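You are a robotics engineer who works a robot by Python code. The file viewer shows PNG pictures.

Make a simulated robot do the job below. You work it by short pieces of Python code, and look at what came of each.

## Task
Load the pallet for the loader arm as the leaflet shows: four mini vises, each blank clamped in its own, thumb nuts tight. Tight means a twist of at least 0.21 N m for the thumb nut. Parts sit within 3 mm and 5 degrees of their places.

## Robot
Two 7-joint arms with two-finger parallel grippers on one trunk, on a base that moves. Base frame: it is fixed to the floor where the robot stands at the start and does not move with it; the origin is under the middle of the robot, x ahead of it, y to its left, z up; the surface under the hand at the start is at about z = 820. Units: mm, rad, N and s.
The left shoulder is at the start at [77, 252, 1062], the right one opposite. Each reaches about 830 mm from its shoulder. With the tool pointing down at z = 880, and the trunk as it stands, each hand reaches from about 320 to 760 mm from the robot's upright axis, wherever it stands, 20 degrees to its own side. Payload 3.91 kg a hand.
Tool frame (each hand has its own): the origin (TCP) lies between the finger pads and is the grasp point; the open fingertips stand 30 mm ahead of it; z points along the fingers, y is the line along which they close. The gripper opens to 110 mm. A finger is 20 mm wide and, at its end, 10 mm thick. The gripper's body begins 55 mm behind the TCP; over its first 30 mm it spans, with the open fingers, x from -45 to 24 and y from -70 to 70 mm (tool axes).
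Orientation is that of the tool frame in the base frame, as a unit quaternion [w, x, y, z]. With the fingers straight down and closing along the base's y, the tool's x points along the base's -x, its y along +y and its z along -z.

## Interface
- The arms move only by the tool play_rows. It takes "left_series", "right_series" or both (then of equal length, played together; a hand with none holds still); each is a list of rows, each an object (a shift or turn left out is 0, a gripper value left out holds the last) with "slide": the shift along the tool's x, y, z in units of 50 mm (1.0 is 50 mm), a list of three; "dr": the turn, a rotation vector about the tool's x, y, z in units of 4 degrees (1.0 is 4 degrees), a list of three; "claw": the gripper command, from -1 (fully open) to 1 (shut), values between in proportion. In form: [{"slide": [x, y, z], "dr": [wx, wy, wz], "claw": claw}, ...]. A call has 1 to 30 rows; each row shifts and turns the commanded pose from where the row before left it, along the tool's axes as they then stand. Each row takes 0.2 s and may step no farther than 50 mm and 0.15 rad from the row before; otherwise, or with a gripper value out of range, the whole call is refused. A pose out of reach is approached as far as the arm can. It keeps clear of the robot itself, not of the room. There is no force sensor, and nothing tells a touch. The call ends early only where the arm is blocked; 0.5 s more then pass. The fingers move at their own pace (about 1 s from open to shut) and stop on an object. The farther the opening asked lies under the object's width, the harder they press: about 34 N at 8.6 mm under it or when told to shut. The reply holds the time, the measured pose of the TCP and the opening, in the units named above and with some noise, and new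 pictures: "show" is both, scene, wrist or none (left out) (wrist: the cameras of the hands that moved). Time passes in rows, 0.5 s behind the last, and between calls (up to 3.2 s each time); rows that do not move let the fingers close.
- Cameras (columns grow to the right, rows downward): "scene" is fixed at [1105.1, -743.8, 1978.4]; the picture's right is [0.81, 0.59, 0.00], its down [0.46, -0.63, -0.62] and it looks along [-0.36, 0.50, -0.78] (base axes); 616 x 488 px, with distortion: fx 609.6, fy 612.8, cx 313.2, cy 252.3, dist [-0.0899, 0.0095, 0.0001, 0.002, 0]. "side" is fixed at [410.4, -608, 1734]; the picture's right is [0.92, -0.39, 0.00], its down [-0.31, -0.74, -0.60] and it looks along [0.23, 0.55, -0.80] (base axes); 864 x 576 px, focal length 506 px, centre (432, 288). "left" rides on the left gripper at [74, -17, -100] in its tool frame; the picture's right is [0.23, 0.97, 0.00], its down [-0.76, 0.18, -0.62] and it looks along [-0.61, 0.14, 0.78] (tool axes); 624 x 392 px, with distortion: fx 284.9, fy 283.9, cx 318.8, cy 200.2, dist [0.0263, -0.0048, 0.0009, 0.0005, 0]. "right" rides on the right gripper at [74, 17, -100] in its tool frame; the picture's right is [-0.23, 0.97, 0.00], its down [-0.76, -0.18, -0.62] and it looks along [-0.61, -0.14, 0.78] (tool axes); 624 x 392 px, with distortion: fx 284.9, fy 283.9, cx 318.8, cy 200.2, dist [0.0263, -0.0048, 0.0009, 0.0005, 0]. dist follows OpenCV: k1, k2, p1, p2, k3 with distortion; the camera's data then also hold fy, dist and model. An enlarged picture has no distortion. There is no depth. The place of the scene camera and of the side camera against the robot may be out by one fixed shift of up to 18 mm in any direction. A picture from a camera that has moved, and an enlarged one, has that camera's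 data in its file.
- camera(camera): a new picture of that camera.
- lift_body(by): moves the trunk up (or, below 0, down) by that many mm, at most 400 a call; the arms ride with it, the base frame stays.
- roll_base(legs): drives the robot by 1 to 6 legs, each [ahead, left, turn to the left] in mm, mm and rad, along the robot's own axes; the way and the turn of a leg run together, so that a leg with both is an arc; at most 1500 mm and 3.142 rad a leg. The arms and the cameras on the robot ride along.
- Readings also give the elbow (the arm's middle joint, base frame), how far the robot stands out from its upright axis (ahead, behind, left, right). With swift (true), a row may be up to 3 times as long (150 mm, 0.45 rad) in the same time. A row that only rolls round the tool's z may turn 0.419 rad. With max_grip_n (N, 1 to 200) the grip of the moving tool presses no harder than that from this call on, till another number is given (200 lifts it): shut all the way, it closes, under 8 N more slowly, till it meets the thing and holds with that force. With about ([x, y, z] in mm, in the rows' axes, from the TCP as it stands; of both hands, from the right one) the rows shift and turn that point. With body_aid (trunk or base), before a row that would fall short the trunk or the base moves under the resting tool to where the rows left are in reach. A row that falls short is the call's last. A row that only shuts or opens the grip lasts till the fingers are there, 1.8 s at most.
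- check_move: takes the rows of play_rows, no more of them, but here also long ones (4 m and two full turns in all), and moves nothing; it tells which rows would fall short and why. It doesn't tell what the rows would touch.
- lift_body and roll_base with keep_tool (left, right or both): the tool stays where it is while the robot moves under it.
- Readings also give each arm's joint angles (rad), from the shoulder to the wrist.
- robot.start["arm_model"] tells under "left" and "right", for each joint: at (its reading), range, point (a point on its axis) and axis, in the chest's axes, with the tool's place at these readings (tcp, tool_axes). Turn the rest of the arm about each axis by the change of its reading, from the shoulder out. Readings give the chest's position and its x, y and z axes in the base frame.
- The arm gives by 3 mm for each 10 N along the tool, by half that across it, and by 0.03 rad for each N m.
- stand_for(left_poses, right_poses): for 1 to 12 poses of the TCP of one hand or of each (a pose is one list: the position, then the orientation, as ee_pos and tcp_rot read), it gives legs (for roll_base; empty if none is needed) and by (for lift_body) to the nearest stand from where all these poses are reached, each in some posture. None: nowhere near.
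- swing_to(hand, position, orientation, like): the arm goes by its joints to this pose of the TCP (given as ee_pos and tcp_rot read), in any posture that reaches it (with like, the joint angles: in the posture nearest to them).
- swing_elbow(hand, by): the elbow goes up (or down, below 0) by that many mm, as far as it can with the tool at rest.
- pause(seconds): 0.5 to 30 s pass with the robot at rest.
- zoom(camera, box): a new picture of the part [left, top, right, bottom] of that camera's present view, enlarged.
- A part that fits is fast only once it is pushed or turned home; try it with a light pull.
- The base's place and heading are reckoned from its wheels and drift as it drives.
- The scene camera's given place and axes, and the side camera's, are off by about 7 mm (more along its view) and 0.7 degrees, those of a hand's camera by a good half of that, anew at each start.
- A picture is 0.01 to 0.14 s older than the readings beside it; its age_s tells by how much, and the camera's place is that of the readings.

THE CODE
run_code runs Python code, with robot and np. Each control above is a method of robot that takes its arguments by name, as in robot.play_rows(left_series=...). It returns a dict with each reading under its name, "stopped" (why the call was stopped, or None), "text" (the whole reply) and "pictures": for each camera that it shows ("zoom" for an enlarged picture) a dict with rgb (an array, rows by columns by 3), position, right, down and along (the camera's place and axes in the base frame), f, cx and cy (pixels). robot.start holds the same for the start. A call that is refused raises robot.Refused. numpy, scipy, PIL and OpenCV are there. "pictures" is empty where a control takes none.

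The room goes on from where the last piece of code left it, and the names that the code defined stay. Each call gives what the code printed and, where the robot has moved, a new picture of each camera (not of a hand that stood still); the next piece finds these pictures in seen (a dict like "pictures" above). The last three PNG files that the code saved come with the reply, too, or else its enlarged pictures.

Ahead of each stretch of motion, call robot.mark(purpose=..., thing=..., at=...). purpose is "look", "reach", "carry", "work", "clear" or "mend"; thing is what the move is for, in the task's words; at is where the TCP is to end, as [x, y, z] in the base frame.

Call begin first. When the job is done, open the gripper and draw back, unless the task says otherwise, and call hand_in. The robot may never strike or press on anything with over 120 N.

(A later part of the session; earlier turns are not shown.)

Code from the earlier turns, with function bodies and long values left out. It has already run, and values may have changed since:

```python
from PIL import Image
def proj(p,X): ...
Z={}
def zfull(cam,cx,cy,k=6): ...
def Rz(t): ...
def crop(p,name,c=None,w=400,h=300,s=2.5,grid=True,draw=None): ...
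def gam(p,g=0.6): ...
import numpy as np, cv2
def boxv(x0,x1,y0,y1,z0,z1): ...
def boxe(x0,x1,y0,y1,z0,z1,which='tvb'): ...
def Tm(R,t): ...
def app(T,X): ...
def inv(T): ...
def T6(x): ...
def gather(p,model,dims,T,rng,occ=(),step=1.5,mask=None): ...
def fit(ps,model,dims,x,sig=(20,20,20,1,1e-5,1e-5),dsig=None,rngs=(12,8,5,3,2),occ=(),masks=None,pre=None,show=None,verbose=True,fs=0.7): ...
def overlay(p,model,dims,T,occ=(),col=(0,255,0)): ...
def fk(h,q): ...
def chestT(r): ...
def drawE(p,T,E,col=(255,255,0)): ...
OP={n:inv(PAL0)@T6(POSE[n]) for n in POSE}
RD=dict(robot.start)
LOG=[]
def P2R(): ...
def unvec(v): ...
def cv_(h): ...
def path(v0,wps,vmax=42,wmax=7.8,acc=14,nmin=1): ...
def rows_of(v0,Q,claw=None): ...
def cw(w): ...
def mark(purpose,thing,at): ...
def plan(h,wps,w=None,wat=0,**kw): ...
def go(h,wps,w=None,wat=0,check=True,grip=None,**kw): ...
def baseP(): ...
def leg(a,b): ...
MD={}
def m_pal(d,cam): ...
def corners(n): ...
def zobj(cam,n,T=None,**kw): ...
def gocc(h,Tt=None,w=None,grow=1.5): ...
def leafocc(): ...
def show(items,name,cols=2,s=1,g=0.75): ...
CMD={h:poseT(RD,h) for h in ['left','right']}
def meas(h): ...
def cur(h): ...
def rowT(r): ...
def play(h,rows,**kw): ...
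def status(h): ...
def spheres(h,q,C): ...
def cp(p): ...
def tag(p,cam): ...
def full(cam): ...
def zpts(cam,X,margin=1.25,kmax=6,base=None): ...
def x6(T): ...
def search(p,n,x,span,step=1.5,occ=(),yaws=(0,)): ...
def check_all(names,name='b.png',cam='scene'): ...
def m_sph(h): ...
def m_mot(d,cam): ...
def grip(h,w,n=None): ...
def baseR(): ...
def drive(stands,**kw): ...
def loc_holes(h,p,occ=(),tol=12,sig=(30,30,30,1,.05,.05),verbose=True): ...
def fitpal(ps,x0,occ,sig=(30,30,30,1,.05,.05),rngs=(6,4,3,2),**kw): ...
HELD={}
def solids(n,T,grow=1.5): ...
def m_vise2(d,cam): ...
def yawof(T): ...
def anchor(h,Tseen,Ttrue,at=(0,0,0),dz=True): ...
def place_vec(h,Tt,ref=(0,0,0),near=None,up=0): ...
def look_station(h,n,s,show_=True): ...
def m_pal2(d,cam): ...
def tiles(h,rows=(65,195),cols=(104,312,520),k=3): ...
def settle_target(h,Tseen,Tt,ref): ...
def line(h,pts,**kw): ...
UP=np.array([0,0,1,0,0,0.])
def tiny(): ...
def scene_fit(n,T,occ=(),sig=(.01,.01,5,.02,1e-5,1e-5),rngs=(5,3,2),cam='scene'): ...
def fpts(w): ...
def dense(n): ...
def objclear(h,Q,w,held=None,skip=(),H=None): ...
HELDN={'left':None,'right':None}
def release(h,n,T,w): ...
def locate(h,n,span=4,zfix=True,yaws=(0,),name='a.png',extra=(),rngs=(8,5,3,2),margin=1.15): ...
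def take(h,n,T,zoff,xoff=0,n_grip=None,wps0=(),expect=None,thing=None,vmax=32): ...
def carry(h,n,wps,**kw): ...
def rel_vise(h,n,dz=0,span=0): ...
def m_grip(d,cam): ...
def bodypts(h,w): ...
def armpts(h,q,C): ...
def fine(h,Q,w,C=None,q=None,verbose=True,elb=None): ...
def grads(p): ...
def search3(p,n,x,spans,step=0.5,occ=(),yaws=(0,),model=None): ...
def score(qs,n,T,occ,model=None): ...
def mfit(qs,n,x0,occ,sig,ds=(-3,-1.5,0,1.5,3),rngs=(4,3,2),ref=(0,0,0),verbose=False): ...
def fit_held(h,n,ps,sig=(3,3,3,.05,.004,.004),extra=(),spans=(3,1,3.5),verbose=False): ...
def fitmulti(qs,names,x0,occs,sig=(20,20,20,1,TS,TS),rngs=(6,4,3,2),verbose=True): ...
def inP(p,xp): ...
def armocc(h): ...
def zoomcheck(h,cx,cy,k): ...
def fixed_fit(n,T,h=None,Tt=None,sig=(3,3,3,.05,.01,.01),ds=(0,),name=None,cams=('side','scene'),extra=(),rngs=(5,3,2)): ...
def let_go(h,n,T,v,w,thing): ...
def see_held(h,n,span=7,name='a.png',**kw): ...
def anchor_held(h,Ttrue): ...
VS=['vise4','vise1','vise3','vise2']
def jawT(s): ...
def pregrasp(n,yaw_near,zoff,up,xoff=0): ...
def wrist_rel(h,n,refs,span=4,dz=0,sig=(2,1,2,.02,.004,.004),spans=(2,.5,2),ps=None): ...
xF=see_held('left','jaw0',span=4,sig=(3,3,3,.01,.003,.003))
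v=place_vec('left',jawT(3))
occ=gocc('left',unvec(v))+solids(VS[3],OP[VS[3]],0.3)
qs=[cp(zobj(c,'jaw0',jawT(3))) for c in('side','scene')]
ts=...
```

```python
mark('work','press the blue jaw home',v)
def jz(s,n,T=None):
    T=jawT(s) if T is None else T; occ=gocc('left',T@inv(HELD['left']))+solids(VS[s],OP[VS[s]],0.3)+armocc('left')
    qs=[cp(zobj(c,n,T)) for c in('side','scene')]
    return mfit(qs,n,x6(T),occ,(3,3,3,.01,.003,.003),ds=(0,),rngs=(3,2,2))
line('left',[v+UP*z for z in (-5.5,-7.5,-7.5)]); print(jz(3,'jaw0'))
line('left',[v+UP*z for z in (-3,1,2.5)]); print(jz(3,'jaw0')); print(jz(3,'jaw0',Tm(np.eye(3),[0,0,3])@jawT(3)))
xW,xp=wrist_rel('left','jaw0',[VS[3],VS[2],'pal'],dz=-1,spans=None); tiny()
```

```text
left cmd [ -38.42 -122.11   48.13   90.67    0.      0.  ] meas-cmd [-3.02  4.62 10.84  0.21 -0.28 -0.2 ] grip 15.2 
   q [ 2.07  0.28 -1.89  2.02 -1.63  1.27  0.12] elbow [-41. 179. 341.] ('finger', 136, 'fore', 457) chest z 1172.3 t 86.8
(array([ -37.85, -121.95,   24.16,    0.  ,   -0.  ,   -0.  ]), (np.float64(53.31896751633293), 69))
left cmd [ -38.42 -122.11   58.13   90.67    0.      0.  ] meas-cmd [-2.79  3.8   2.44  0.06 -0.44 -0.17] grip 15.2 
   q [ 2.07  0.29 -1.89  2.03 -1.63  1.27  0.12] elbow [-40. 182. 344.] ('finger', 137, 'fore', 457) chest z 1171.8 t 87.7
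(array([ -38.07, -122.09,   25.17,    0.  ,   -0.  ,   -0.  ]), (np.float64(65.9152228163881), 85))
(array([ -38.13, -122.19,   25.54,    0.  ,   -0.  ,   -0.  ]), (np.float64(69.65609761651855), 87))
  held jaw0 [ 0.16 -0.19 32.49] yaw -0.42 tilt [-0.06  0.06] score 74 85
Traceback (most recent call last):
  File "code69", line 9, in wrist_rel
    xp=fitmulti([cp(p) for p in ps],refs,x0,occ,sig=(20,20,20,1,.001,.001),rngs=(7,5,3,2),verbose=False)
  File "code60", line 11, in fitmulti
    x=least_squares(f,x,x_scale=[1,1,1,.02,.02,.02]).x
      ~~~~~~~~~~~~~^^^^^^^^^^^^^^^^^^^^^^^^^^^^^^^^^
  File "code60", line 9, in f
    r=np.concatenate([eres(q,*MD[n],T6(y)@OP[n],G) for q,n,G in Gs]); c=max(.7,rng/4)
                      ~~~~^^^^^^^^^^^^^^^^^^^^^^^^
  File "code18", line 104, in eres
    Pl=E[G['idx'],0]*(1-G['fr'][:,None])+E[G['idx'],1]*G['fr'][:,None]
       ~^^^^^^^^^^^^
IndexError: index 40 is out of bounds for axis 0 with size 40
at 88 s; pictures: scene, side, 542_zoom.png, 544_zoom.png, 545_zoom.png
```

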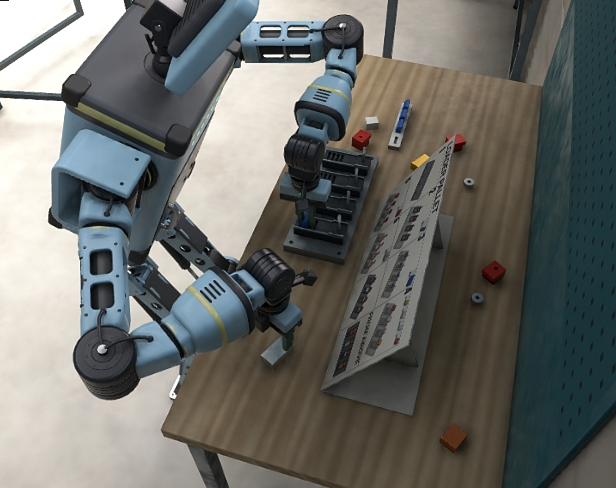

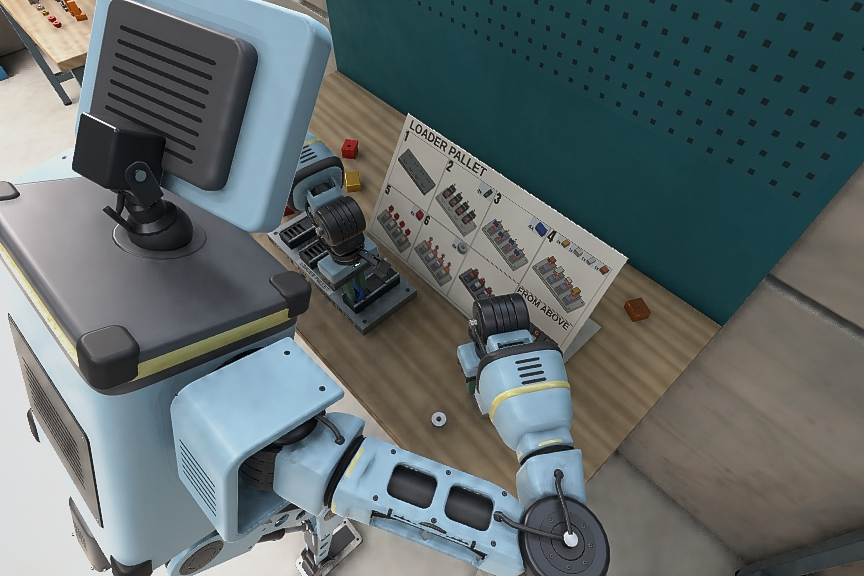

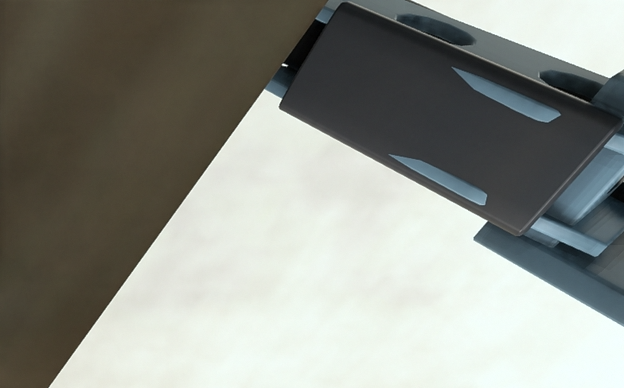

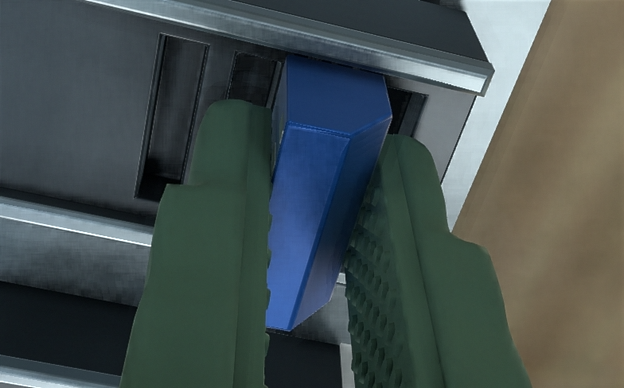

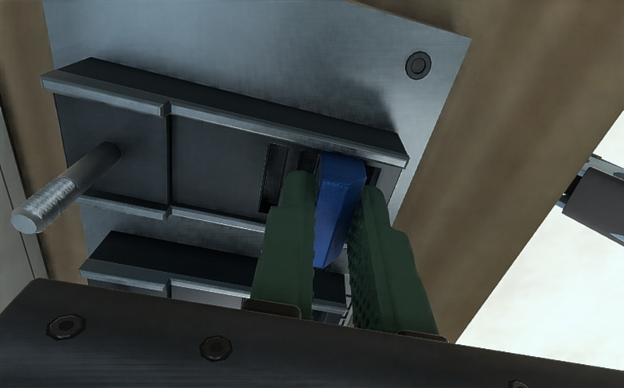

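```python
_gather=gather
def gather(p,model,dims,T,rng,occ=(),step=1.5,mask=None):
    G=_gather(p,model,dims,T,rng,occ,step,mask)
    if G is not None: G['cam']=app(inv(T),p['position'])
    return G
def eres(p,model,dims,T,G):
    key=tuple(np.asarray(dims,float))
    if G.get('key')!=key:
        E=np.array(model(dims,G['cam'])[0],float); G['Pl']=E[G['idx'],0]*(1-G['fr'][:,None])+E[G['idx'],1]*G['fr'][:,None]; G['key']=key
    return ((np.atleast_2d(proj(p,app(T,G['Pl'])))-G['q'])*G['nr']).sum(1)
x=fixed_fit(VS[3],OP[VS[3]],'left',sig=(3,3,3,.05,.05,.05),extra=solids('jaw0',jawT(3)),name='a.png')
xW,xp=wrist_rel('left','jaw0',[VS[3]],dz=-1,spans=None)
```

```text
fixed vise2 [   0.   -122.48   -0.06] [ 0.04 -0.43 -0.06] score 586 715
  held jaw0 [ 0.17 -0.17 32.53] yaw -0.4 tilt [-0.08  0.07] score 74 85
  wrist jaw0 [ -37.9  -122.51   26.17] [ 0.39 -0.09  0.07] shift [-0.08  0.16 -0.54] [-0.12  0.01  0.  ]
at 88 s; pictures: a.png
```

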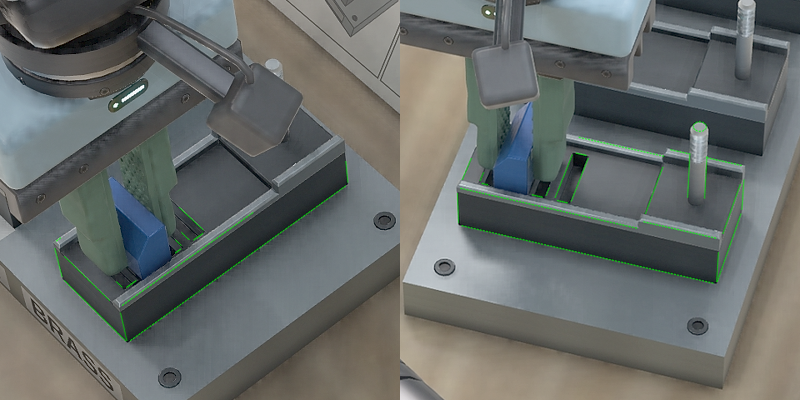

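```python
line('left',[v+UP*z for z in (0,-2.5)])
def still_there(n,cam='scene',tol=1.5):
    q=cp(zobj(cam,n,margin=1.6)); x0=x6(OP[n]); occ=leafocc()+armocc('left')+armocc('right')+gocc('left')+gocc('right')
    s,k=score([q],n,OP[n],occ); x,_=fit([q],*MD[n],x0,sig=(5,5,.01,.05 if n[:3]!='nut' else 1e-5,1e-5,1e-5),rngs=(4,3,2),occ=occ,verbose=False); s,k=score([q],n,T6(x),occ)
    print('  there?',n,(x-x0)[:2],round(s),k); return np.linalg.norm((x-x0)[:2])<tol and s>0.45*k and k>25
def jaw_fetch(n,s,v):
    assert still_there(n,'side') or still_there(n)
    g=pregrasp(n,90,32.7,0); mark('reach','blue jaw',g)
    wps=[v+UP*32,[v[0]+3,v[1]+45,104,90],[0,200,104,90],g+[-25,-18,62,0,0,0],g+UP*30,g]
    if v[1]>100: wps=[v+UP*32,[v[0]+12,v[1]+55,102,90]]+wps[3:]
    Q,rows=plan('left',wps); objclear('left',Q,34)
    go('left',wps,w=36,wat=.4)
    x,xf=locate('left',n,span=4,name='b.png',rngs=(6,4,3,2),margin=1.3); d=(inv(cur('left'))@T6(xf))[:3,3]; print('  in tool',d)
    assert abs(d[0])<3.5 and abs(d[1])<3 and 30.5<d[2]<35.5
    grip('left',0); assert abs(RD['left_grip_width']-15.2)<1
    HELD['left']=inv(cur('left'))@T6(xf); HELD['left'][1,3]=-0.2; HELDN['left']=n
    v=place_vec('left',jawT(s)); mark('carry','blue jaw',v)
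    wps=[g+UP*22,g+[-15,-12,55,0,0,0],[min(-5,v[0]+15),190,104,90]]+([[v[0]+2,v[1]+42,102,90]] if v[1]<100 else [])+[v+UP*27,v+UP*13]
    Q,rows=plan('left',wps); objclear('left',Q,16,held=n); go('left',wps)
    xF=see_held('left',n,span=4,sig=(3,3,3,.01,.003,.003))
    xW,xp=wrist_rel('left',n,[VS[s],'pal']); print('target',x6(jawT(s))[:3],np.degrees(x6(jawT(s))[3]))
    return xF,xW
let_go('left','jaw0',jawT(3),v-UP*0.3,27,'blue jaw')
xF,xW=jaw_fetch('jaw1',2,v)
```

```text
left cmd [ -38.42 -122.11   53.13   90.67    0.      0.  ] meas-cmd [-2.14  4.41  5.44  0.06 -0.31 -0.36] grip 15.2 
   q [ 2.07  0.28 -1.89  2.03 -1.64  1.27  0.13] elbow [-40. 176. 343.] ('finger', 137, 'fore', 457) chest z 1172.1 t 88.3
released jaw0 27.6
Traceback (most recent call last):
  File "code74", line 24, in <module>
    xF,xW=jaw_fetch('jaw1',2,v)
          ~~~~~~~~~^^^^^^^^^^^^
  File "code74", line 7, in jaw_fetch
    assert still_there(n,'side') or still_there(n)
           ~~~~~~~~~~~^^^^^^^^^^
  File "code74", line 4, in still_there
    s,k=score([q],n,OP[n],occ); x,_=fit([q],*MD[n],x0,sig=(5,5,.01,.05 if n[:3]!='nut' else 1e-5,1e-5,1e-5),rngs=(4,3,2),occ=occ,verbose=False); s,k=score([q],n,T6(x),occ)
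        ~~~~~^^^^^^^^^^^^^^^^^
  File "code59", line 6, in score
    rs=np.concatenate(rs); return np.exp(-0.5*(rs/0.7)**2).sum(),len(rs)
ValueError: need at least one array to concatenate
at 89 s; pictures: scene, left, side, 563_zoom.png
```

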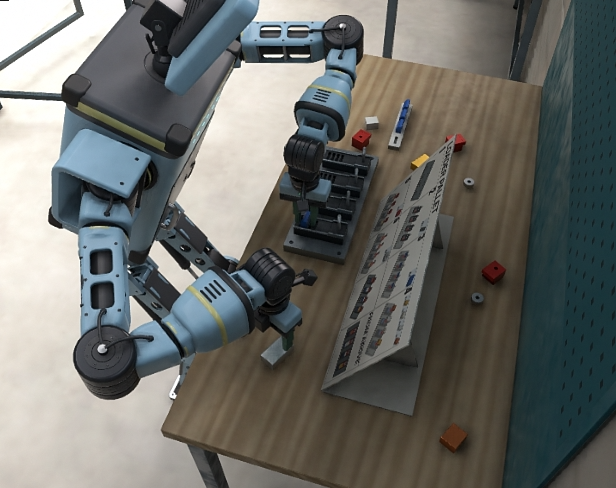

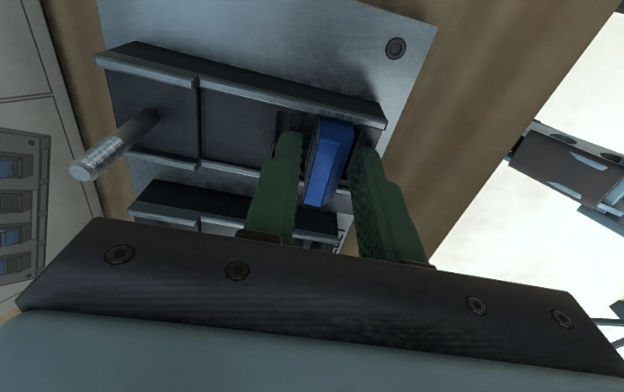

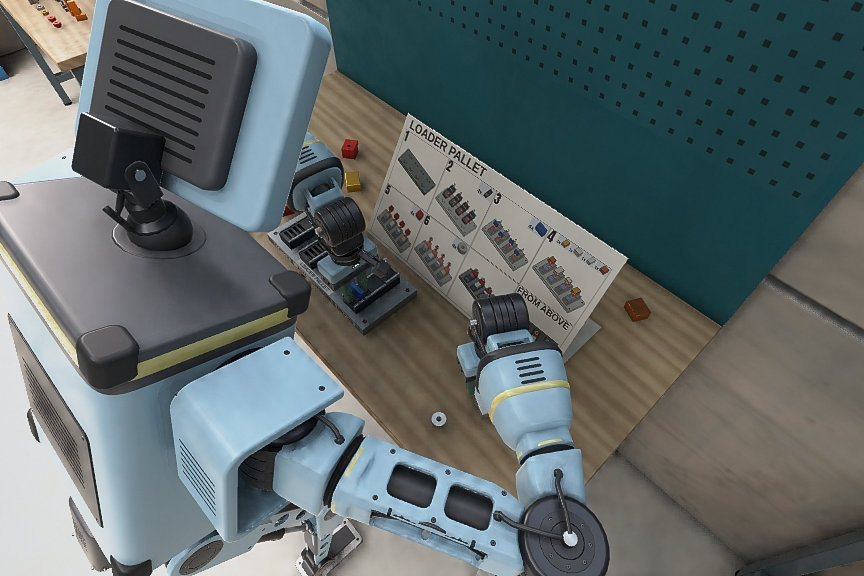

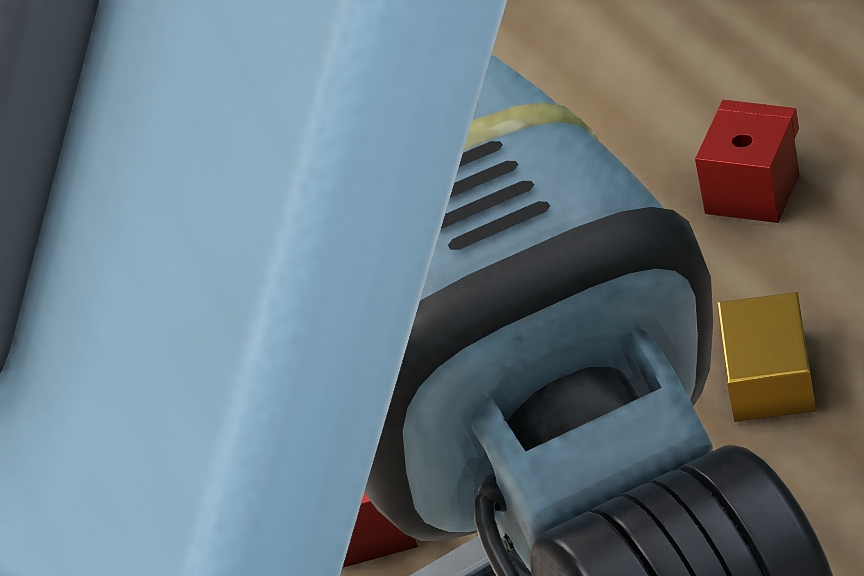

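```python
_st=still_there
def still_there(n,cam='scene',tol=1.5):
    try: return _st(n,cam,tol)
    except ValueError: return False
xF,xW=jaw_fetch('jaw1',2,v)
```

```text
there? jaw1 [ 0.   -0.11] 140 171
 gaps [(8.7, 'jaw0'), (9.0, 'jaw1'), (13.9, 'vise2'), (19.0, 'jaw2')] leaflet 136
left cmd [105.09 326.54  22.83  89.85   0.     0.  ] meas-cmd [-7.42  7.38  4.34  0.45 -0.19 -0.13] grip 36.1 
   q [ 2.06  1.05 -2.    1.39 -1.47  1.21 -1.31] elbow [-190.  381.  320.] ('cam', 191, 'body', 340) chest z 1170.2 t 92.9
  fit [107.29 322.73 -11.86] [-0.08 -0.05  0.13]  | [(169, 0.37)]
  locate jaw1 z fixed [ 2.49 -4.64 -0.  ] 0.05  z free [ 2.2  -3.81 -1.99]
  in tool [ 3.8  -2.21 34.69]
Traceback (most recent call last):
  File "code75", line 5, in <module>
    xF,xW=jaw_fetch('jaw1',2,v)
          ~~~~~~~~~^^^^^^^^^^^^
  File "code74", line 14, in jaw_fetch
    assert abs(d[0])<3.5 and abs(d[1])<3 and 30.5<d[2]<35.5
           ^^^^^^^^^^^^^^^^^^^^^^^^^^^^^^^^^^^^^^^^^^^^^^^^
AssertionError
at 93 s; pictures: scene, left, side, b.png
```

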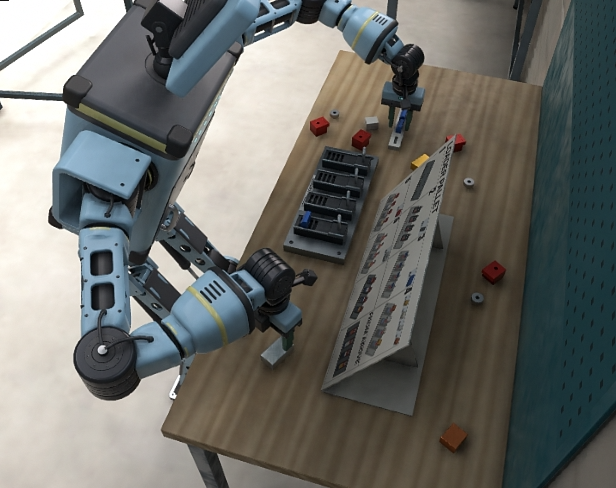

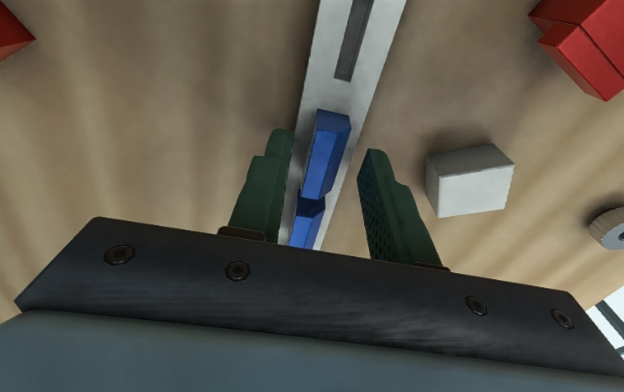

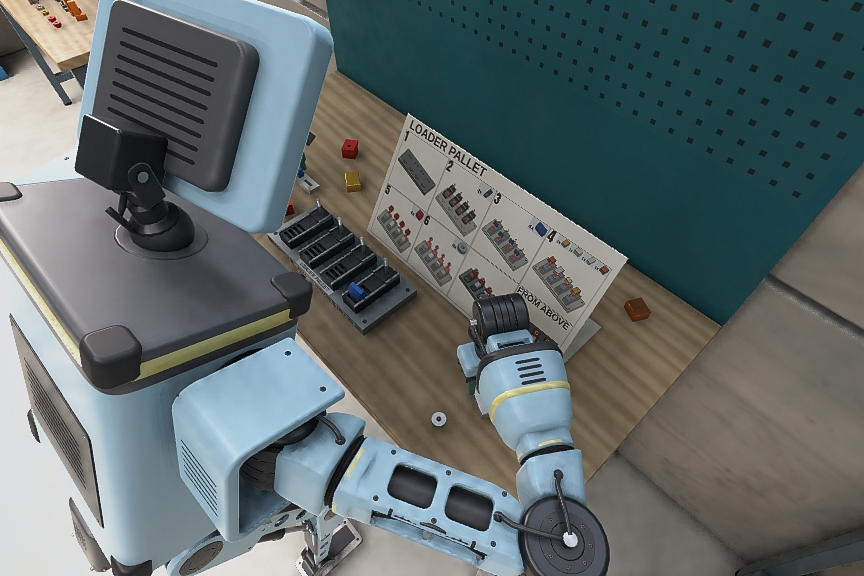

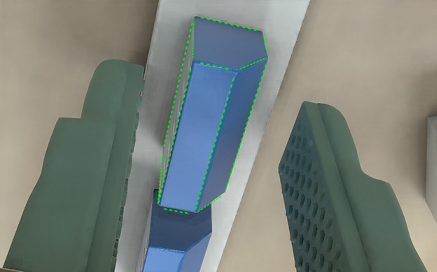

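```python
def jaw_take_carry(n,s,xf):
    Tk=OP[n]; anchor('left',T6(np.r_[xf[:3],yawof(Tk),0,0]),Tk); g=pregrasp(n,90,32.7,0); g[3]=cv_('left')[3]
    c=cv_('left'); Q=path(c,[g],vmax=25,acc=11); play('left',rows_of(c,Q)+[{'claw':1.0}]); print('grip',RD['left_grip_width'])
    assert abs(RD['left_grip_width']-15.2)<1
    HELD['left']=inv(cur('left'))@Tk; HELD['left'][1,3]=-0.2; HELDN['left']=n
    v=place_vec('left',jawT(s)); mark('carry','blue jaw',v)
    wps=[g+UP*22,g+[-15,-12,55,0,0,0],[min(-5,v[0]+15),190,104,90]]+([[v[0]+2,v[1]+42,102,90]] if v[1]<100 else [])+[v+UP*27,v+UP*13]
    Q,rows=plan('left',wps); objclear('left',Q,16,held=n); go('left',wps)
    xF=see_held('left',n,span=5,sig=(3,3,3,.01,.003,.003))
    xW,xp=wrist_rel('left',n,[VS[s],'pal'],span=5); print('target',x6(jawT(s))[:3],np.degrees(x6(jawT(s))[3]))
    return xF,xW
xf=np.r_[107.29,322.73,-11.86,0,0,0]
xF,xW=jaw_take_carry('jaw1',2,xf)
```

```text
anchor left [-2.2   3.81  1.99] 0.0
grip 15.6
 gaps [(4.6, 'vise3'), (12.0, 'jaw2'), (25.0, 'vise4'), (27.4, 'vise1')] leaflet 122
left cmd [-13.73 -41.09  69.4   89.96   0.     0.  ] meas-cmd [ 1.02  3.29  2.87  0.35 -0.19 -0.13] grip 15.1 
   q [ 2.14  0.52 -1.91  2.08 -1.6   1.27 -0.08] elbow [-69. 251. 350.] ('finger', 117, 'wrist', 439) chest z 1168.1 t 97.2
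  fixed jaw1 [-10.42 -42.66  37.46] [-0.3  -0.07 -0.01] score 97 126
  held jaw1 [ 0.   -0.28 31.67] yaw -0.45 tilt [-0.07  0.01] score 66 84
  wrist jaw1 [ -9.81 -43.27  39.31] [-0.36 -0.13 -0.03] shift [-3.57  2.19 -1.54] [-0.14  0.06  0.04]
target [-13.53 -41.09  23.7 ] -0.042818552289662755
at 97 s; pictures: scene, left, side, a.png
```

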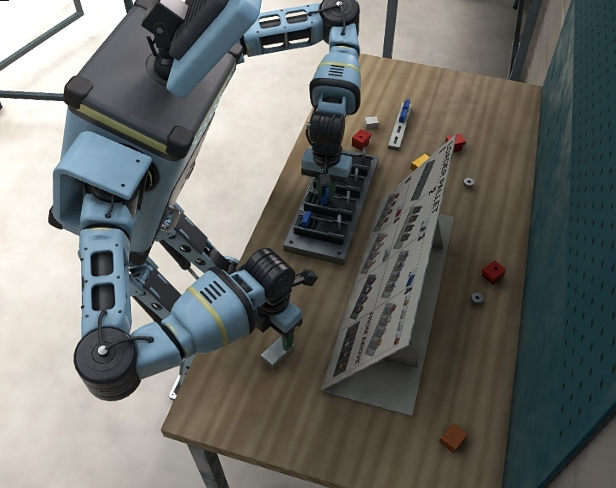

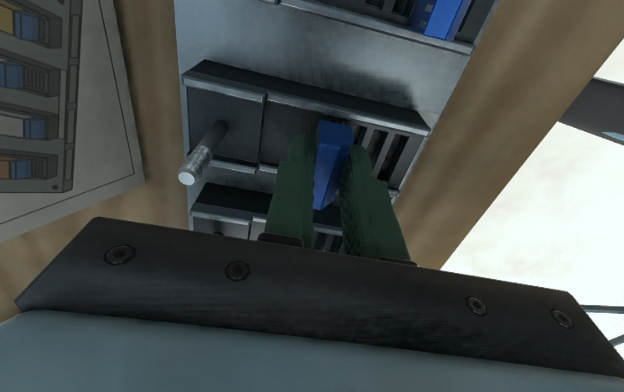

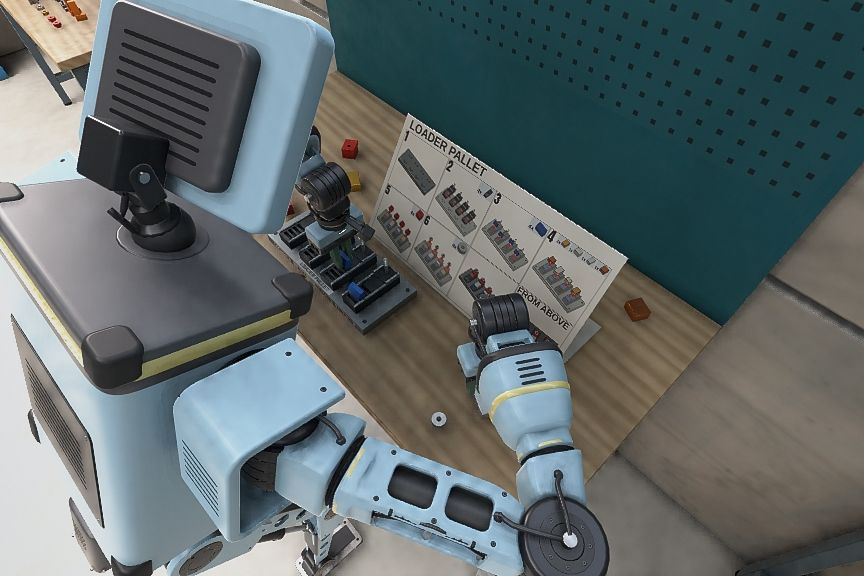

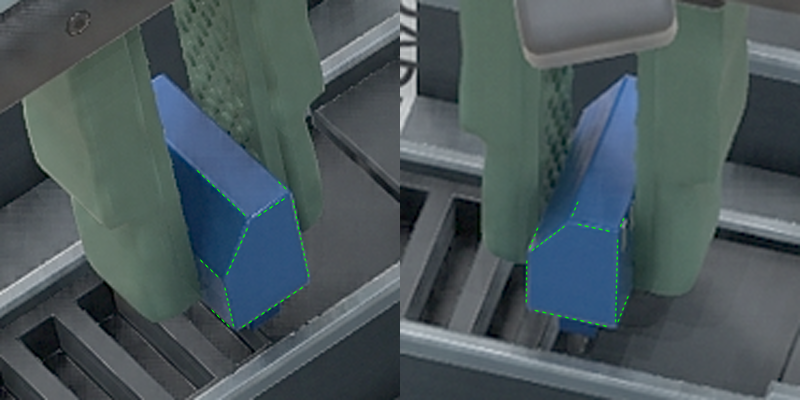

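```python
def shift(h,d,yaw=0):
    T=cur(h); CMD[h]=P2R()@Tm(Rz(np.radians(yaw))@T[:3,:3],T[:3,3]+np.array(d,float))
def jaw_insert(n,s,xF):
    Tm_=T6(np.r_[xF[:3]-[-0.05,0.25,0.4],xF[3],0,0]); Tb=cur('left')@HELD['left']
    shift('left',Tm_[:3,3]-Tb[:3,3]); HELD['left']=inv(cur('left'))@Tm_
    v=place_vec('left',jawT(s)); z0=cv_('left')[2]-v[2]
    line('left',[v+UP*z for z in (z0-1.5,9.5,7.5,5.5,3.5,1,-1.5,-3.5)])
    x,sc=jz(s,n); print('  seat',x[:3]-jawT(s)[:3,3],round(sc[0]),sc[1])
    xW,xp=wrist_rel('left',n,[VS[s],'pal'],dz=-5,spans=None); ok=abs(xW[2]-25.3)<1.5
    return v,ok
v,ok=jaw_insert('jaw1',2,xF); print(ok); tiny()
```

```text
left cmd [-13.82 -41.09  51.87  90.21   0.     0.  ] meas-cmd [-4.02  3.22  6.6   0.51 -0.28 -0.2 ] grip 15.1 
   q [ 2.12  0.52 -1.93  2.09 -1.64  1.26 -0.06] elbow [-71. 253. 343.] ('finger', 116, 'wrist', 445) chest z 1168.8 t 98.9
  seat [-0.28 -0.24  0.7 ] 61 90
  held jaw1 [-0.45 -0.14 32.32] yaw -0.5 tilt [0.   0.06] score 66 83
  wrist jaw1 [-13.38 -41.76  25.53] [ 0.14 -0.04  0.01] shift [-0.01  1.04 -5.96] [-0.43  0.04  0.04]
True
at 99 s; pictures: scene, left, side, z.png
```

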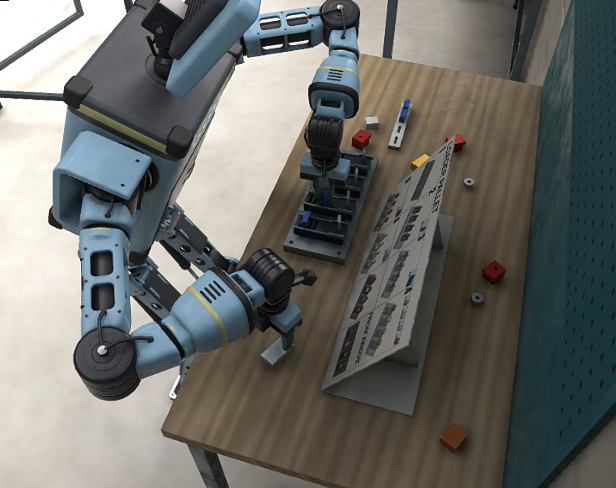

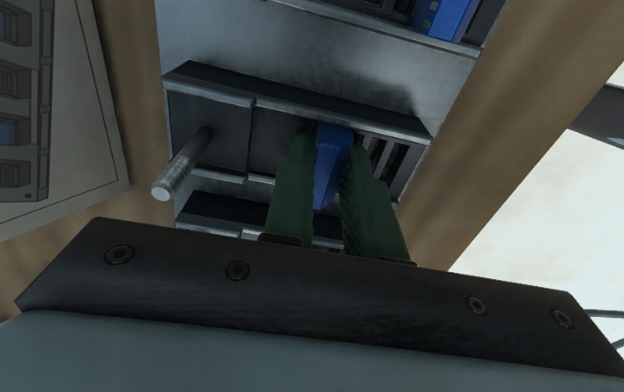

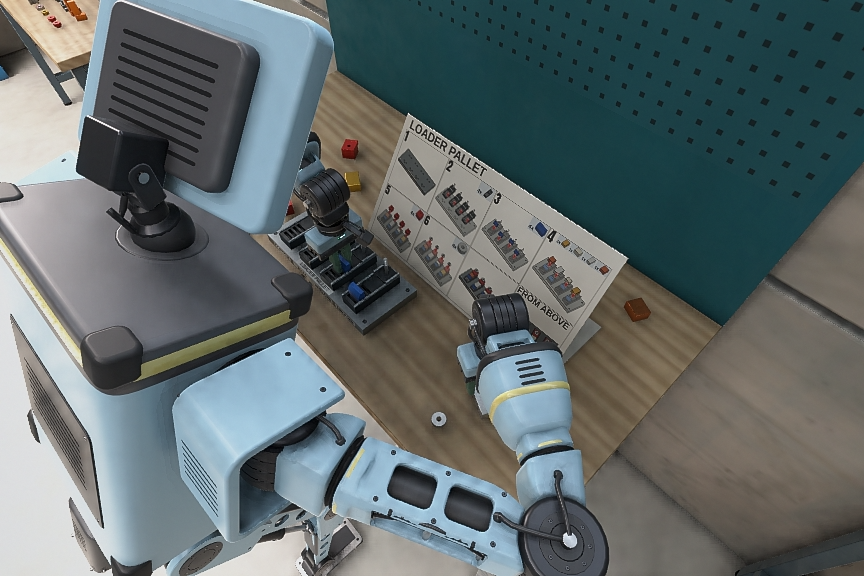

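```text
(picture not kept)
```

```python
def jaw_fetch(n,s):
    assert still_there(n)
    shift('left',[0,2.5,1.0]); v=cv_('left')
    g=pregrasp(n,90,32.7,0); g[3]+=0.4; mark('reach','blue jaw',g)
    wps=[v+UP*32,[v[0]+3,v[1]+45,104,90],[0,200,104,90],g+[-25,-18,62,0,0,0],g+UP*30,g]
    Q,rows=plan('left',wps); objclear('left',Q,34)
    go('left',wps,w=36,wat=.3)
    x,xf=locate('left',n,span=5,name='b.png',rngs=(6,4,3,2),margin=1.3); d=(inv(cur('left'))@T6(xf))[:3,3]; print('  in tool',d)
    assert abs(d[0])<5 and abs(d[1])<5 and 30<d[2]<37
    return xf
def jaw_take_carry(n,s,xf):
    Tk=OP[n]; shift('left',Tk[:3,3]-xf[:3]); g=pregrasp(n,90,32.7,0); g[3]=cv_('left')[3]
    c=cv_('left'); d=c-g
    if abs(d[0])<1.2 and abs(d[1])<3 and abs(d[2])<1.2: g=c; play('left',[{'claw':1.0}])
    else: play('left',rows_of(c,path(c,[g],vmax=25,acc=11))+[{'claw':1.0}])
    print('grip',RD['left_grip_width']); assert abs(RD['left_grip_width']-15.2)<1
    HELD['left']=inv(cur('left'))@Tk; HELD['left'][1,3]=-0.2; HELDN['left']=n
    shift('left',[0,-2,0]); g=cv_('left')
    v=place_vec('left',jawT(s)); v[3]=90.5; mark('carry','blue jaw',v)
    wps=[g+UP*22,g+[-15,-12,55,0,0,0],[min(-5,v[0]+15),195,104,90]]+([[v[0]+2,v[1]+42,102,90]] if v[1]<100 else [])+[v+UP*27,v+UP*13]
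    Q,rows=plan('left',wps); objclear('left',Q,16,held=n); go('left',wps)
    xF=see_held('left',n,span=5,sig=(3,3,3,.01,.003,.003))
    xW,xp=wrist_rel('left',n,[VS[s],'pal'],span=5); print('target',x6(jawT(s))[:3],np.degrees(x6(jawT(s))[3]))
    return xF,xW
let_go('left','jaw1',jawT(2),v-UP*0.3,27,'blue jaw')
shift('left',[0,0,0],0.35)
xf=jaw_fetch('jaw2',1); xF,xW=jaw_take_carry('jaw2',1,xf)
```

```text
released jaw1 27.3
  there? jaw2 [0.08 0.14] 141 171
 gaps [(8.7, 'jaw1'), (9.0, 'jaw2'), (12.2, 'vise3'), (18.8, 'jaw3')] leaflet 114
left cmd [105.09 374.54  22.83  90.25   0.     0.  ] meas-cmd [-5.03  3.29  2.44  0.05 -0.16  0.03] grip 36.2 
   q [ 2.01  1.06 -1.96  1.26 -1.44  1.22 -1.45] elbow [-192.  379.  317.] ('cam', 230, 'body', 337) chest z 1171.9 t 103.2
  fit [104.73 376.56 -11.03] [ 0.33 -0.06  0.16]  | [(168, 0.44)]
  locate jaw2 z fixed [-0.13  1.42 -0.  ] 0.47  z free [-0.37  2.02 -1.17]
  in tool [-2.03  0.36 33.87]
grip 15.2
 gaps [(4.6, 'vise1'), (14.0, 'jaw3'), (29.7, 'pal'), (31.9, 'vise4')] leaflet 155
left cmd [-49.68  39.    70.57  90.5    0.     0.  ] meas-cmd [-5.93  2.42  0.7  -0.19 -0.16  0.03] grip 15.2 
   q [ 2.14  0.81 -1.97  2.3  -1.69  1.28 -0.13] elbow [-126.  328.  347.] ('finger', 154, 'wrist', 482) chest z 1172.8 t 107.2
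  fixed jaw2 [-52.01  38.    34.69] [ 1.04 -0.01 -0.07] score 96 129
  held jaw2 [-1.54 -0.1  33.59] yaw -0.1 tilt [-0.04 -0.03] score 61 81
  wrist jaw2 [-51.31  38.38  34.97] [-0.02 -0.04 -0.08] shift [1.97 2.53 1.97] [ 0.42 -0.01  0.05]
target [-49.49  41.03  23.7 ] -0.024799138509799517
at 107 s; pictures: scene, left, side, b.png, a.png
```

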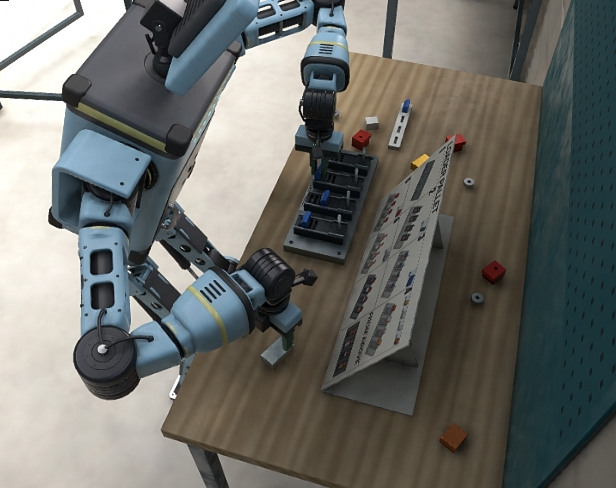

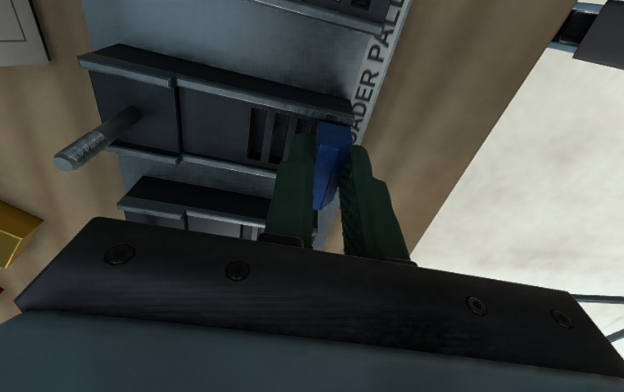

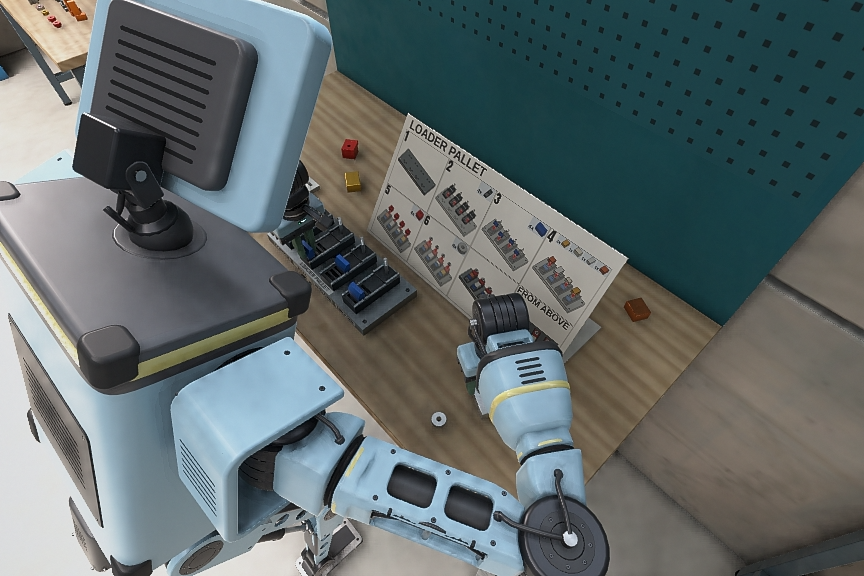

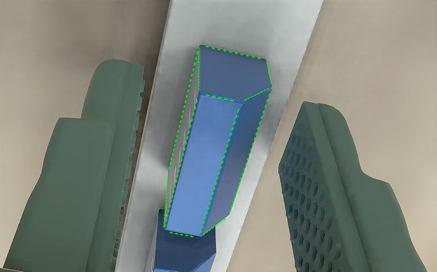

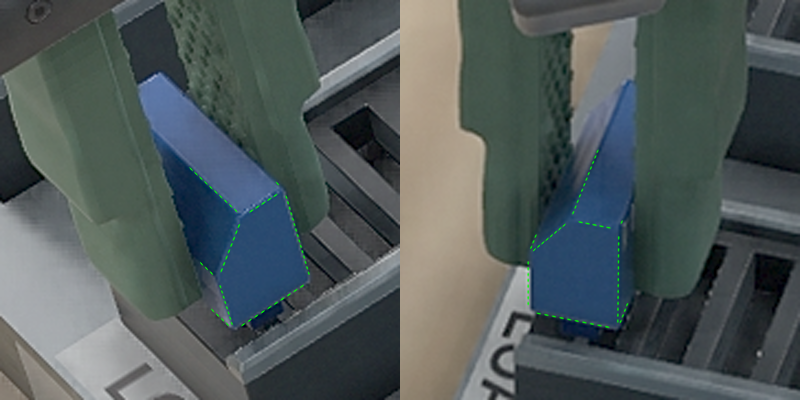

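```python
def blend(xF,xW):
    x=xF.copy(); x[3]=xW[3]; x[0]=xF[0]+18*(xF[3]-xW[3]); x[0]=0.75*x[0]+0.25*(xW[0]-0.3); return x
v,ok=jaw_insert('jaw2',1,blend(xF,xW)); print(ok); tiny()
```

```text
left cmd [-49.57  39.48  53.79  90.5    0.     0.  ] meas-cmd [-3.33  5.   12.18 -0.28  0.24 -0.53] grip 15.2 
   q [ 2.13  0.81 -1.97  2.29 -1.7   1.29 -0.15] elbow [-128.  330.  346.] ('finger', 151, 'wrist', 481) chest z 1172.3 t 109.0
  seat [0.38 1.65 1.48] 43 80
  held jaw2 [-1.62  0.05 33.3 ] yaw 0.19 tilt [ 0.01 -0.09] score 67 82
  wrist jaw2 [-48.69  42.47  30.46] [ 0.5   0.03 -0.08] shift [-0.79 -1.21 -9.94] [ 0.19 -0.02 -0.02]
False
at 109 s; pictures: scene, left, side, z.png
```

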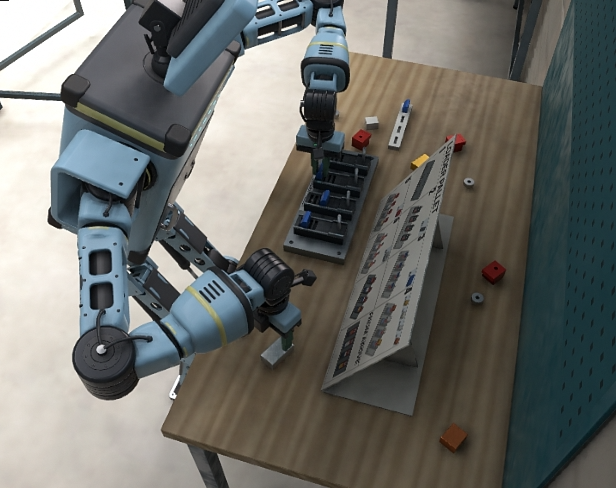

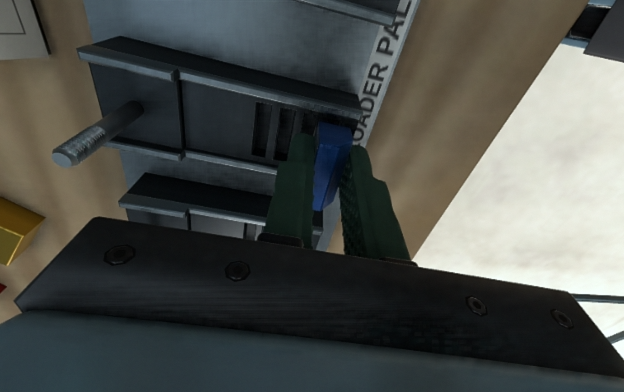

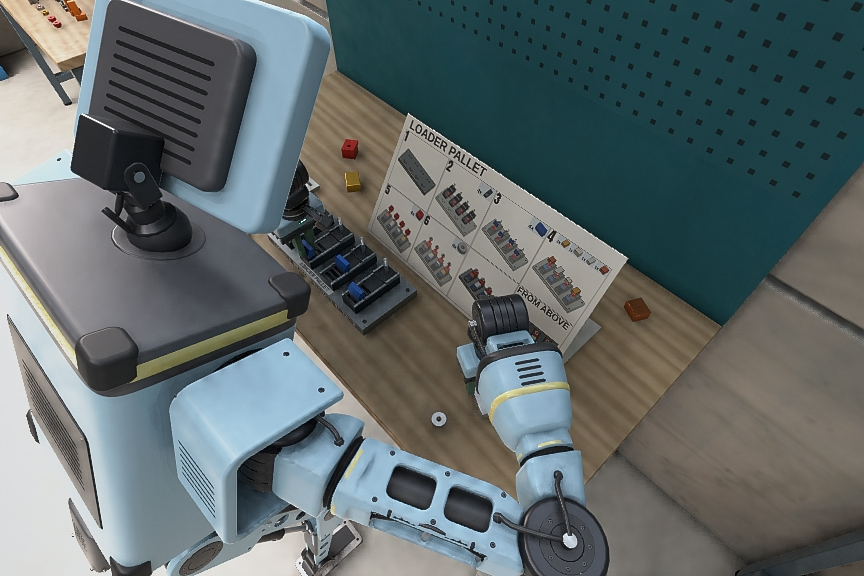

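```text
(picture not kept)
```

```python
mark('mend','blue jaw',v)
v=v+[-0.6,-1.3,0,0,0,0]
line('left',[cv_('left')+UP*5,cv_('left')+UP*10,v+UP*8.5,v+UP*8.5])
xF=see_held('left','jaw2',span=3,sig=(3,3,3,.005,.003,.003))
xW,xp=wrist_rel('left','jaw2',[VS[1],'pal'],span=3,spans=None); print('target',x6(jawT(1))[:3],np.degrees(x6(jawT(1))[3]))
print([(round(l['clock'],1)) for l in LOG[-6:]], full('left')['age_s'])
```

```text
left cmd [-50.17  38.18  65.79  90.5    0.     0.  ] meas-cmd [-3.47  8.38  2.78 -0.28  0.    0.  ] grip 15.1 
   q [ 2.14  0.83 -1.97  2.3  -1.69  1.29 -0.15] elbow [-131.  335.  347.] ('finger', 154, 'wrist', 482) chest z 1172.1 t 110.0
  fixed jaw2 [-50.56  43.91  33.18] [ 0.61  0.04 -0.12] score 91 121
  held jaw2 [-1.68  0.05 33.35] yaw 0.22 tilt [ 0.09 -0.16] score 62 81
  wrist jaw2 [-50.2   43.79  34.05] [ 0.34  0.06 -0.23] shift [ 0.21 -3.59 -1.69] [0.38 0.02 0.07]
target [-49.49  41.03  23.7 ] -0.024799138509799517
[99.6, 103.2, 104.0, 107.2, 109.0, 110.0] 0.047
at 110 s; pictures: scene, side, a.png
```

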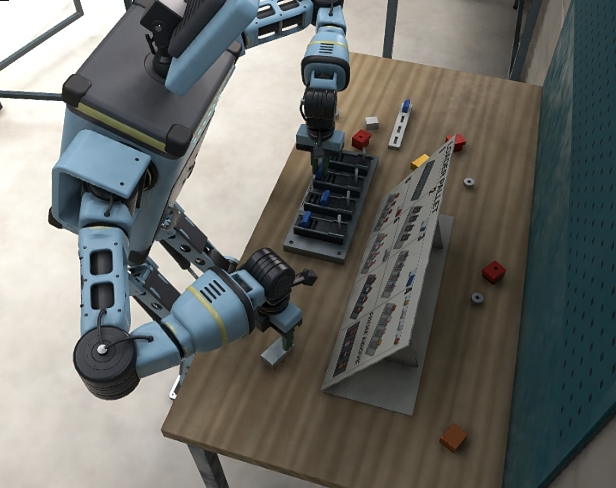

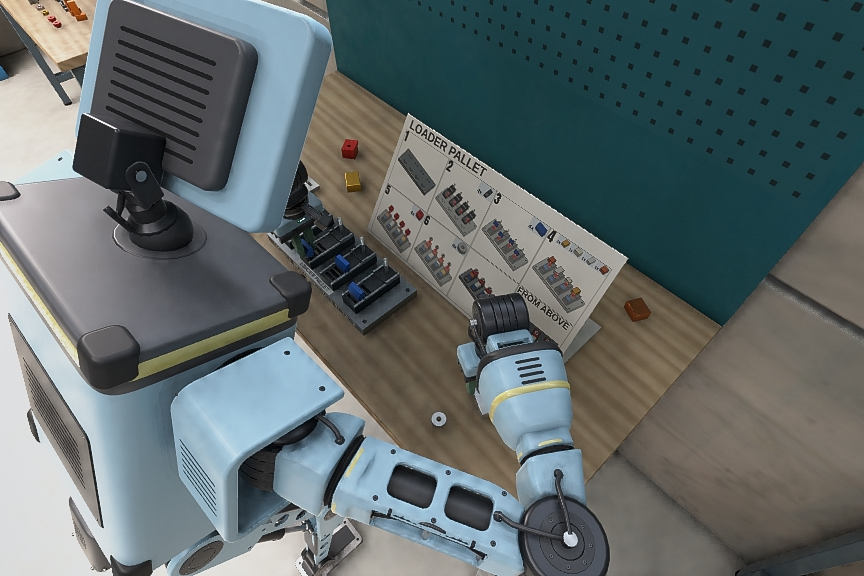

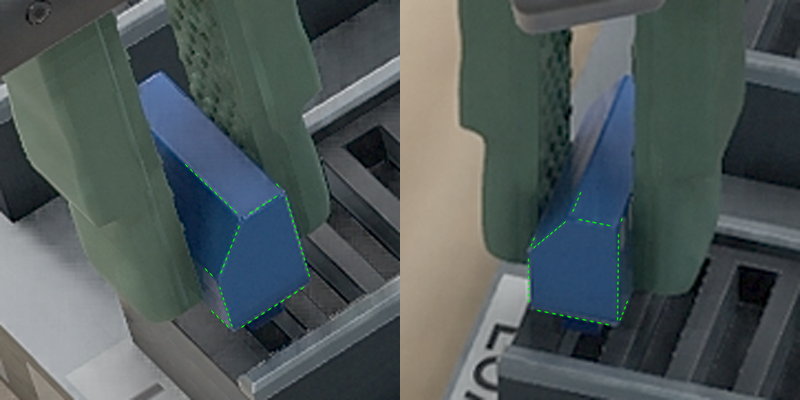

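```python
Pi=inv(P2R())
for l in LOG[-22:]:
    if 'cmd' not in l: continue
    C=Pi@chestT(l); fkl=(C@fk('left',l['left_joint angles'])[0])[:3,3]; fkr=(C@fk('right',l['right_joint angles'])[0])[:3,3]
    print(l['clock'],'L',app(Pi,l['left_ee_pos']).round(1),'L-fk',(app(Pi,l['left_ee_pos'])-fkl).round(1),'R',app(Pi,l['right_ee_pos']).round(1),'chest',C[:3,3].round(1),l['robot x, y, heading'])
q=cp(zobj('scene','jaw2',T6(xF))); print(fit([q,cp(zobj('side','jaw2',T6(xF)))],*MD['jaw2'],xF,sig=(3,3,3,.005,.003,.003),rngs=(5,3,2),occ=gocc('left',T6(xF)@inv(HELD['left'])))[0]); tiny()
```

```text
72.0 L [102.  283.3  74.1] L-fk [-0.6  0.1  0.2] R [  -1.5 -118.    59.4] chest [-364.4 -159.9  329.4] [169.3, -113.8, 0.401]
73.9 L [101.9 283.3  75.2] L-fk [0.3 0.2 0.8] R [  -2.2 -117.7   36.9] chest [-366.  -160.   329.4] [169.3, -113.8, 0.401]
74.7 L [102.  283.2  75.1] L-fk [0.4 0.1 1. ] R [  -1.8 -118.1   36.5] chest [-365.8 -159.9  329.3] [169.3, -113.7, 0.401]
78.9 L [101.9 283.3  75.4] L-fk [-0.4 -0.5  0.8] R [   0.8 -458.3   83.5] chest [-366.1 -159.3  329.9] [169.3, -113.7, 0.401]
80.1 L [ 99.4 283.   25.5] L-fk [-0.7 -0.4  0.8] R [   0.7 -458.    83.5] chest [-366.1 -159.2  329.9] [169.3, -113.7, 0.401]
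80.8 L [ 99.4 283.   25.4] L-fk [-0.8 -0.6  0.7] R [   0.8 -458.1   83.4] chest [-366.  -159.2  329.9] [169.3, -113.7, 0.401]
84.3 L [ -39.6 -119.8   74. ] L-fk [0.2 0.9 0.6] R [  -0.5 -456.8   84.5] chest [-366.  -159.7  331.8] [169.3, -113.7, 0.401]
86.1 L [ -41.4 -117.4   59. ] L-fk [-0.7  0.8 -0.6] R [  -0.8 -457.    84.5] chest [-366.3 -159.8  331.9] [169.3, -113.7, 0.401]
86.8 L [ -41.4 -117.5   59. ] L-fk [-0.9  0.3  0.5] R [  -0.4 -457.2   83.2] chest [-366.9 -159.3  331.3] [169.3, -113.7, 0.401]
87.7 L [ -41.2 -118.3   60.6] L-fk [-0.2 -1.7  1. ] R [   0.4 -458.2   84.6] chest [-366.  -159.   330.8] [169.3, -113.8, 0.401]
88.3 L [ -40.6 -117.7   58.6] L-fk [ 0.8 -0.4  0.1] R [   0.2 -458.2   84.6] chest [-366.4 -158.9  331.1] [169.3, -113.7, 0.401]
89.0 L [ -41.6 -116.9   58.9] L-fk [ 0.2 -1.4  0.7] R [   0.4 -457.7   84.5] chest [-366.1 -158.6  330.9] [169.3, -113.7, 0.401]
92.9 L [ 97.7 333.9  27.2] L-fk [ 0.2 -1.3  0.1] R [   0.4 -458.    84.4] chest [-366.2 -158.7  329.2] [169.3, -113.7, 0.401]
94.0 L [100.8 330.2  24.4] L-fk [ 1.3 -1.3 -0.2] R [   0.4 -458.    84.3] chest [-366.3 -158.7  329.2] [169.3, -113.7, 0.401]
97.2 L [-12.7 -37.8  72.3] L-fk [-0.2 -0.2  0.2] R [   0.5 -457.9   84.3] chest [-364.  -158.8  327.1] [169.3, -113.7, 0.401]
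98.9 L [-17.8 -37.9  58.5] L-fk [-0.1 -0.6 -0.7] R [   0.1 -457.8   84.4] chest [-365.6 -158.7  327.8] [169.3, -113.7, 0.401]
99.6 L [-18.2 -37.9  57. ] L-fk [ 0.2 -1.6 -0.7] R [   0.3 -458.    84.4] chest [-365.2 -158.9  327.6] [169.3, -113.8, 0.401]
103.2 L [100.1 377.8  25.3] L-fk [0.1 0.8 0.6] R [   0.5 -458.1   84.3] chest [-366.4 -159.2  330.9] [169.3, -113.7, 0.401]
104.0 L [ 99.8 377.9  25.3] L-fk [ 0.4 -0.4  0.2] R [   0.4 -458.    84.3] chest [-366.5 -159.   330.9] [169.3, -113.7, 0.401]
107.2 L [-55.6  41.4  71.3] L-fk [-0.5 -0.1  0.7] R [   0.5 -457.9   84.4] chest [-365.9 -158.9  331.8] [169.3, -113.7, 0.401]
109.0 L [-52.9  44.5  66. ] L-fk [-0.1 -0.7 -0.8] R [  -0.6 -458.1   84.1] chest [-367.7 -160.2  331.3] [169.3, -113.8, 0.401]
110.0 L [-53.6  46.6  68.6] L-fk [ 1.2  0.7 -0.4] R [   0.5 -457.7   85.3] chest [-367.1 -160.4  331.1] [169.3, -113.7, 0.401]
  fit [-50.73  43.5   33.63] [ 0.67  0.06 -0.17]  | [(80, 0.54), (66, 0.46)]
[-50.73  43.5   33.63   0.01   0.    -0.  ]
at 110 s; pictures: z.png
```

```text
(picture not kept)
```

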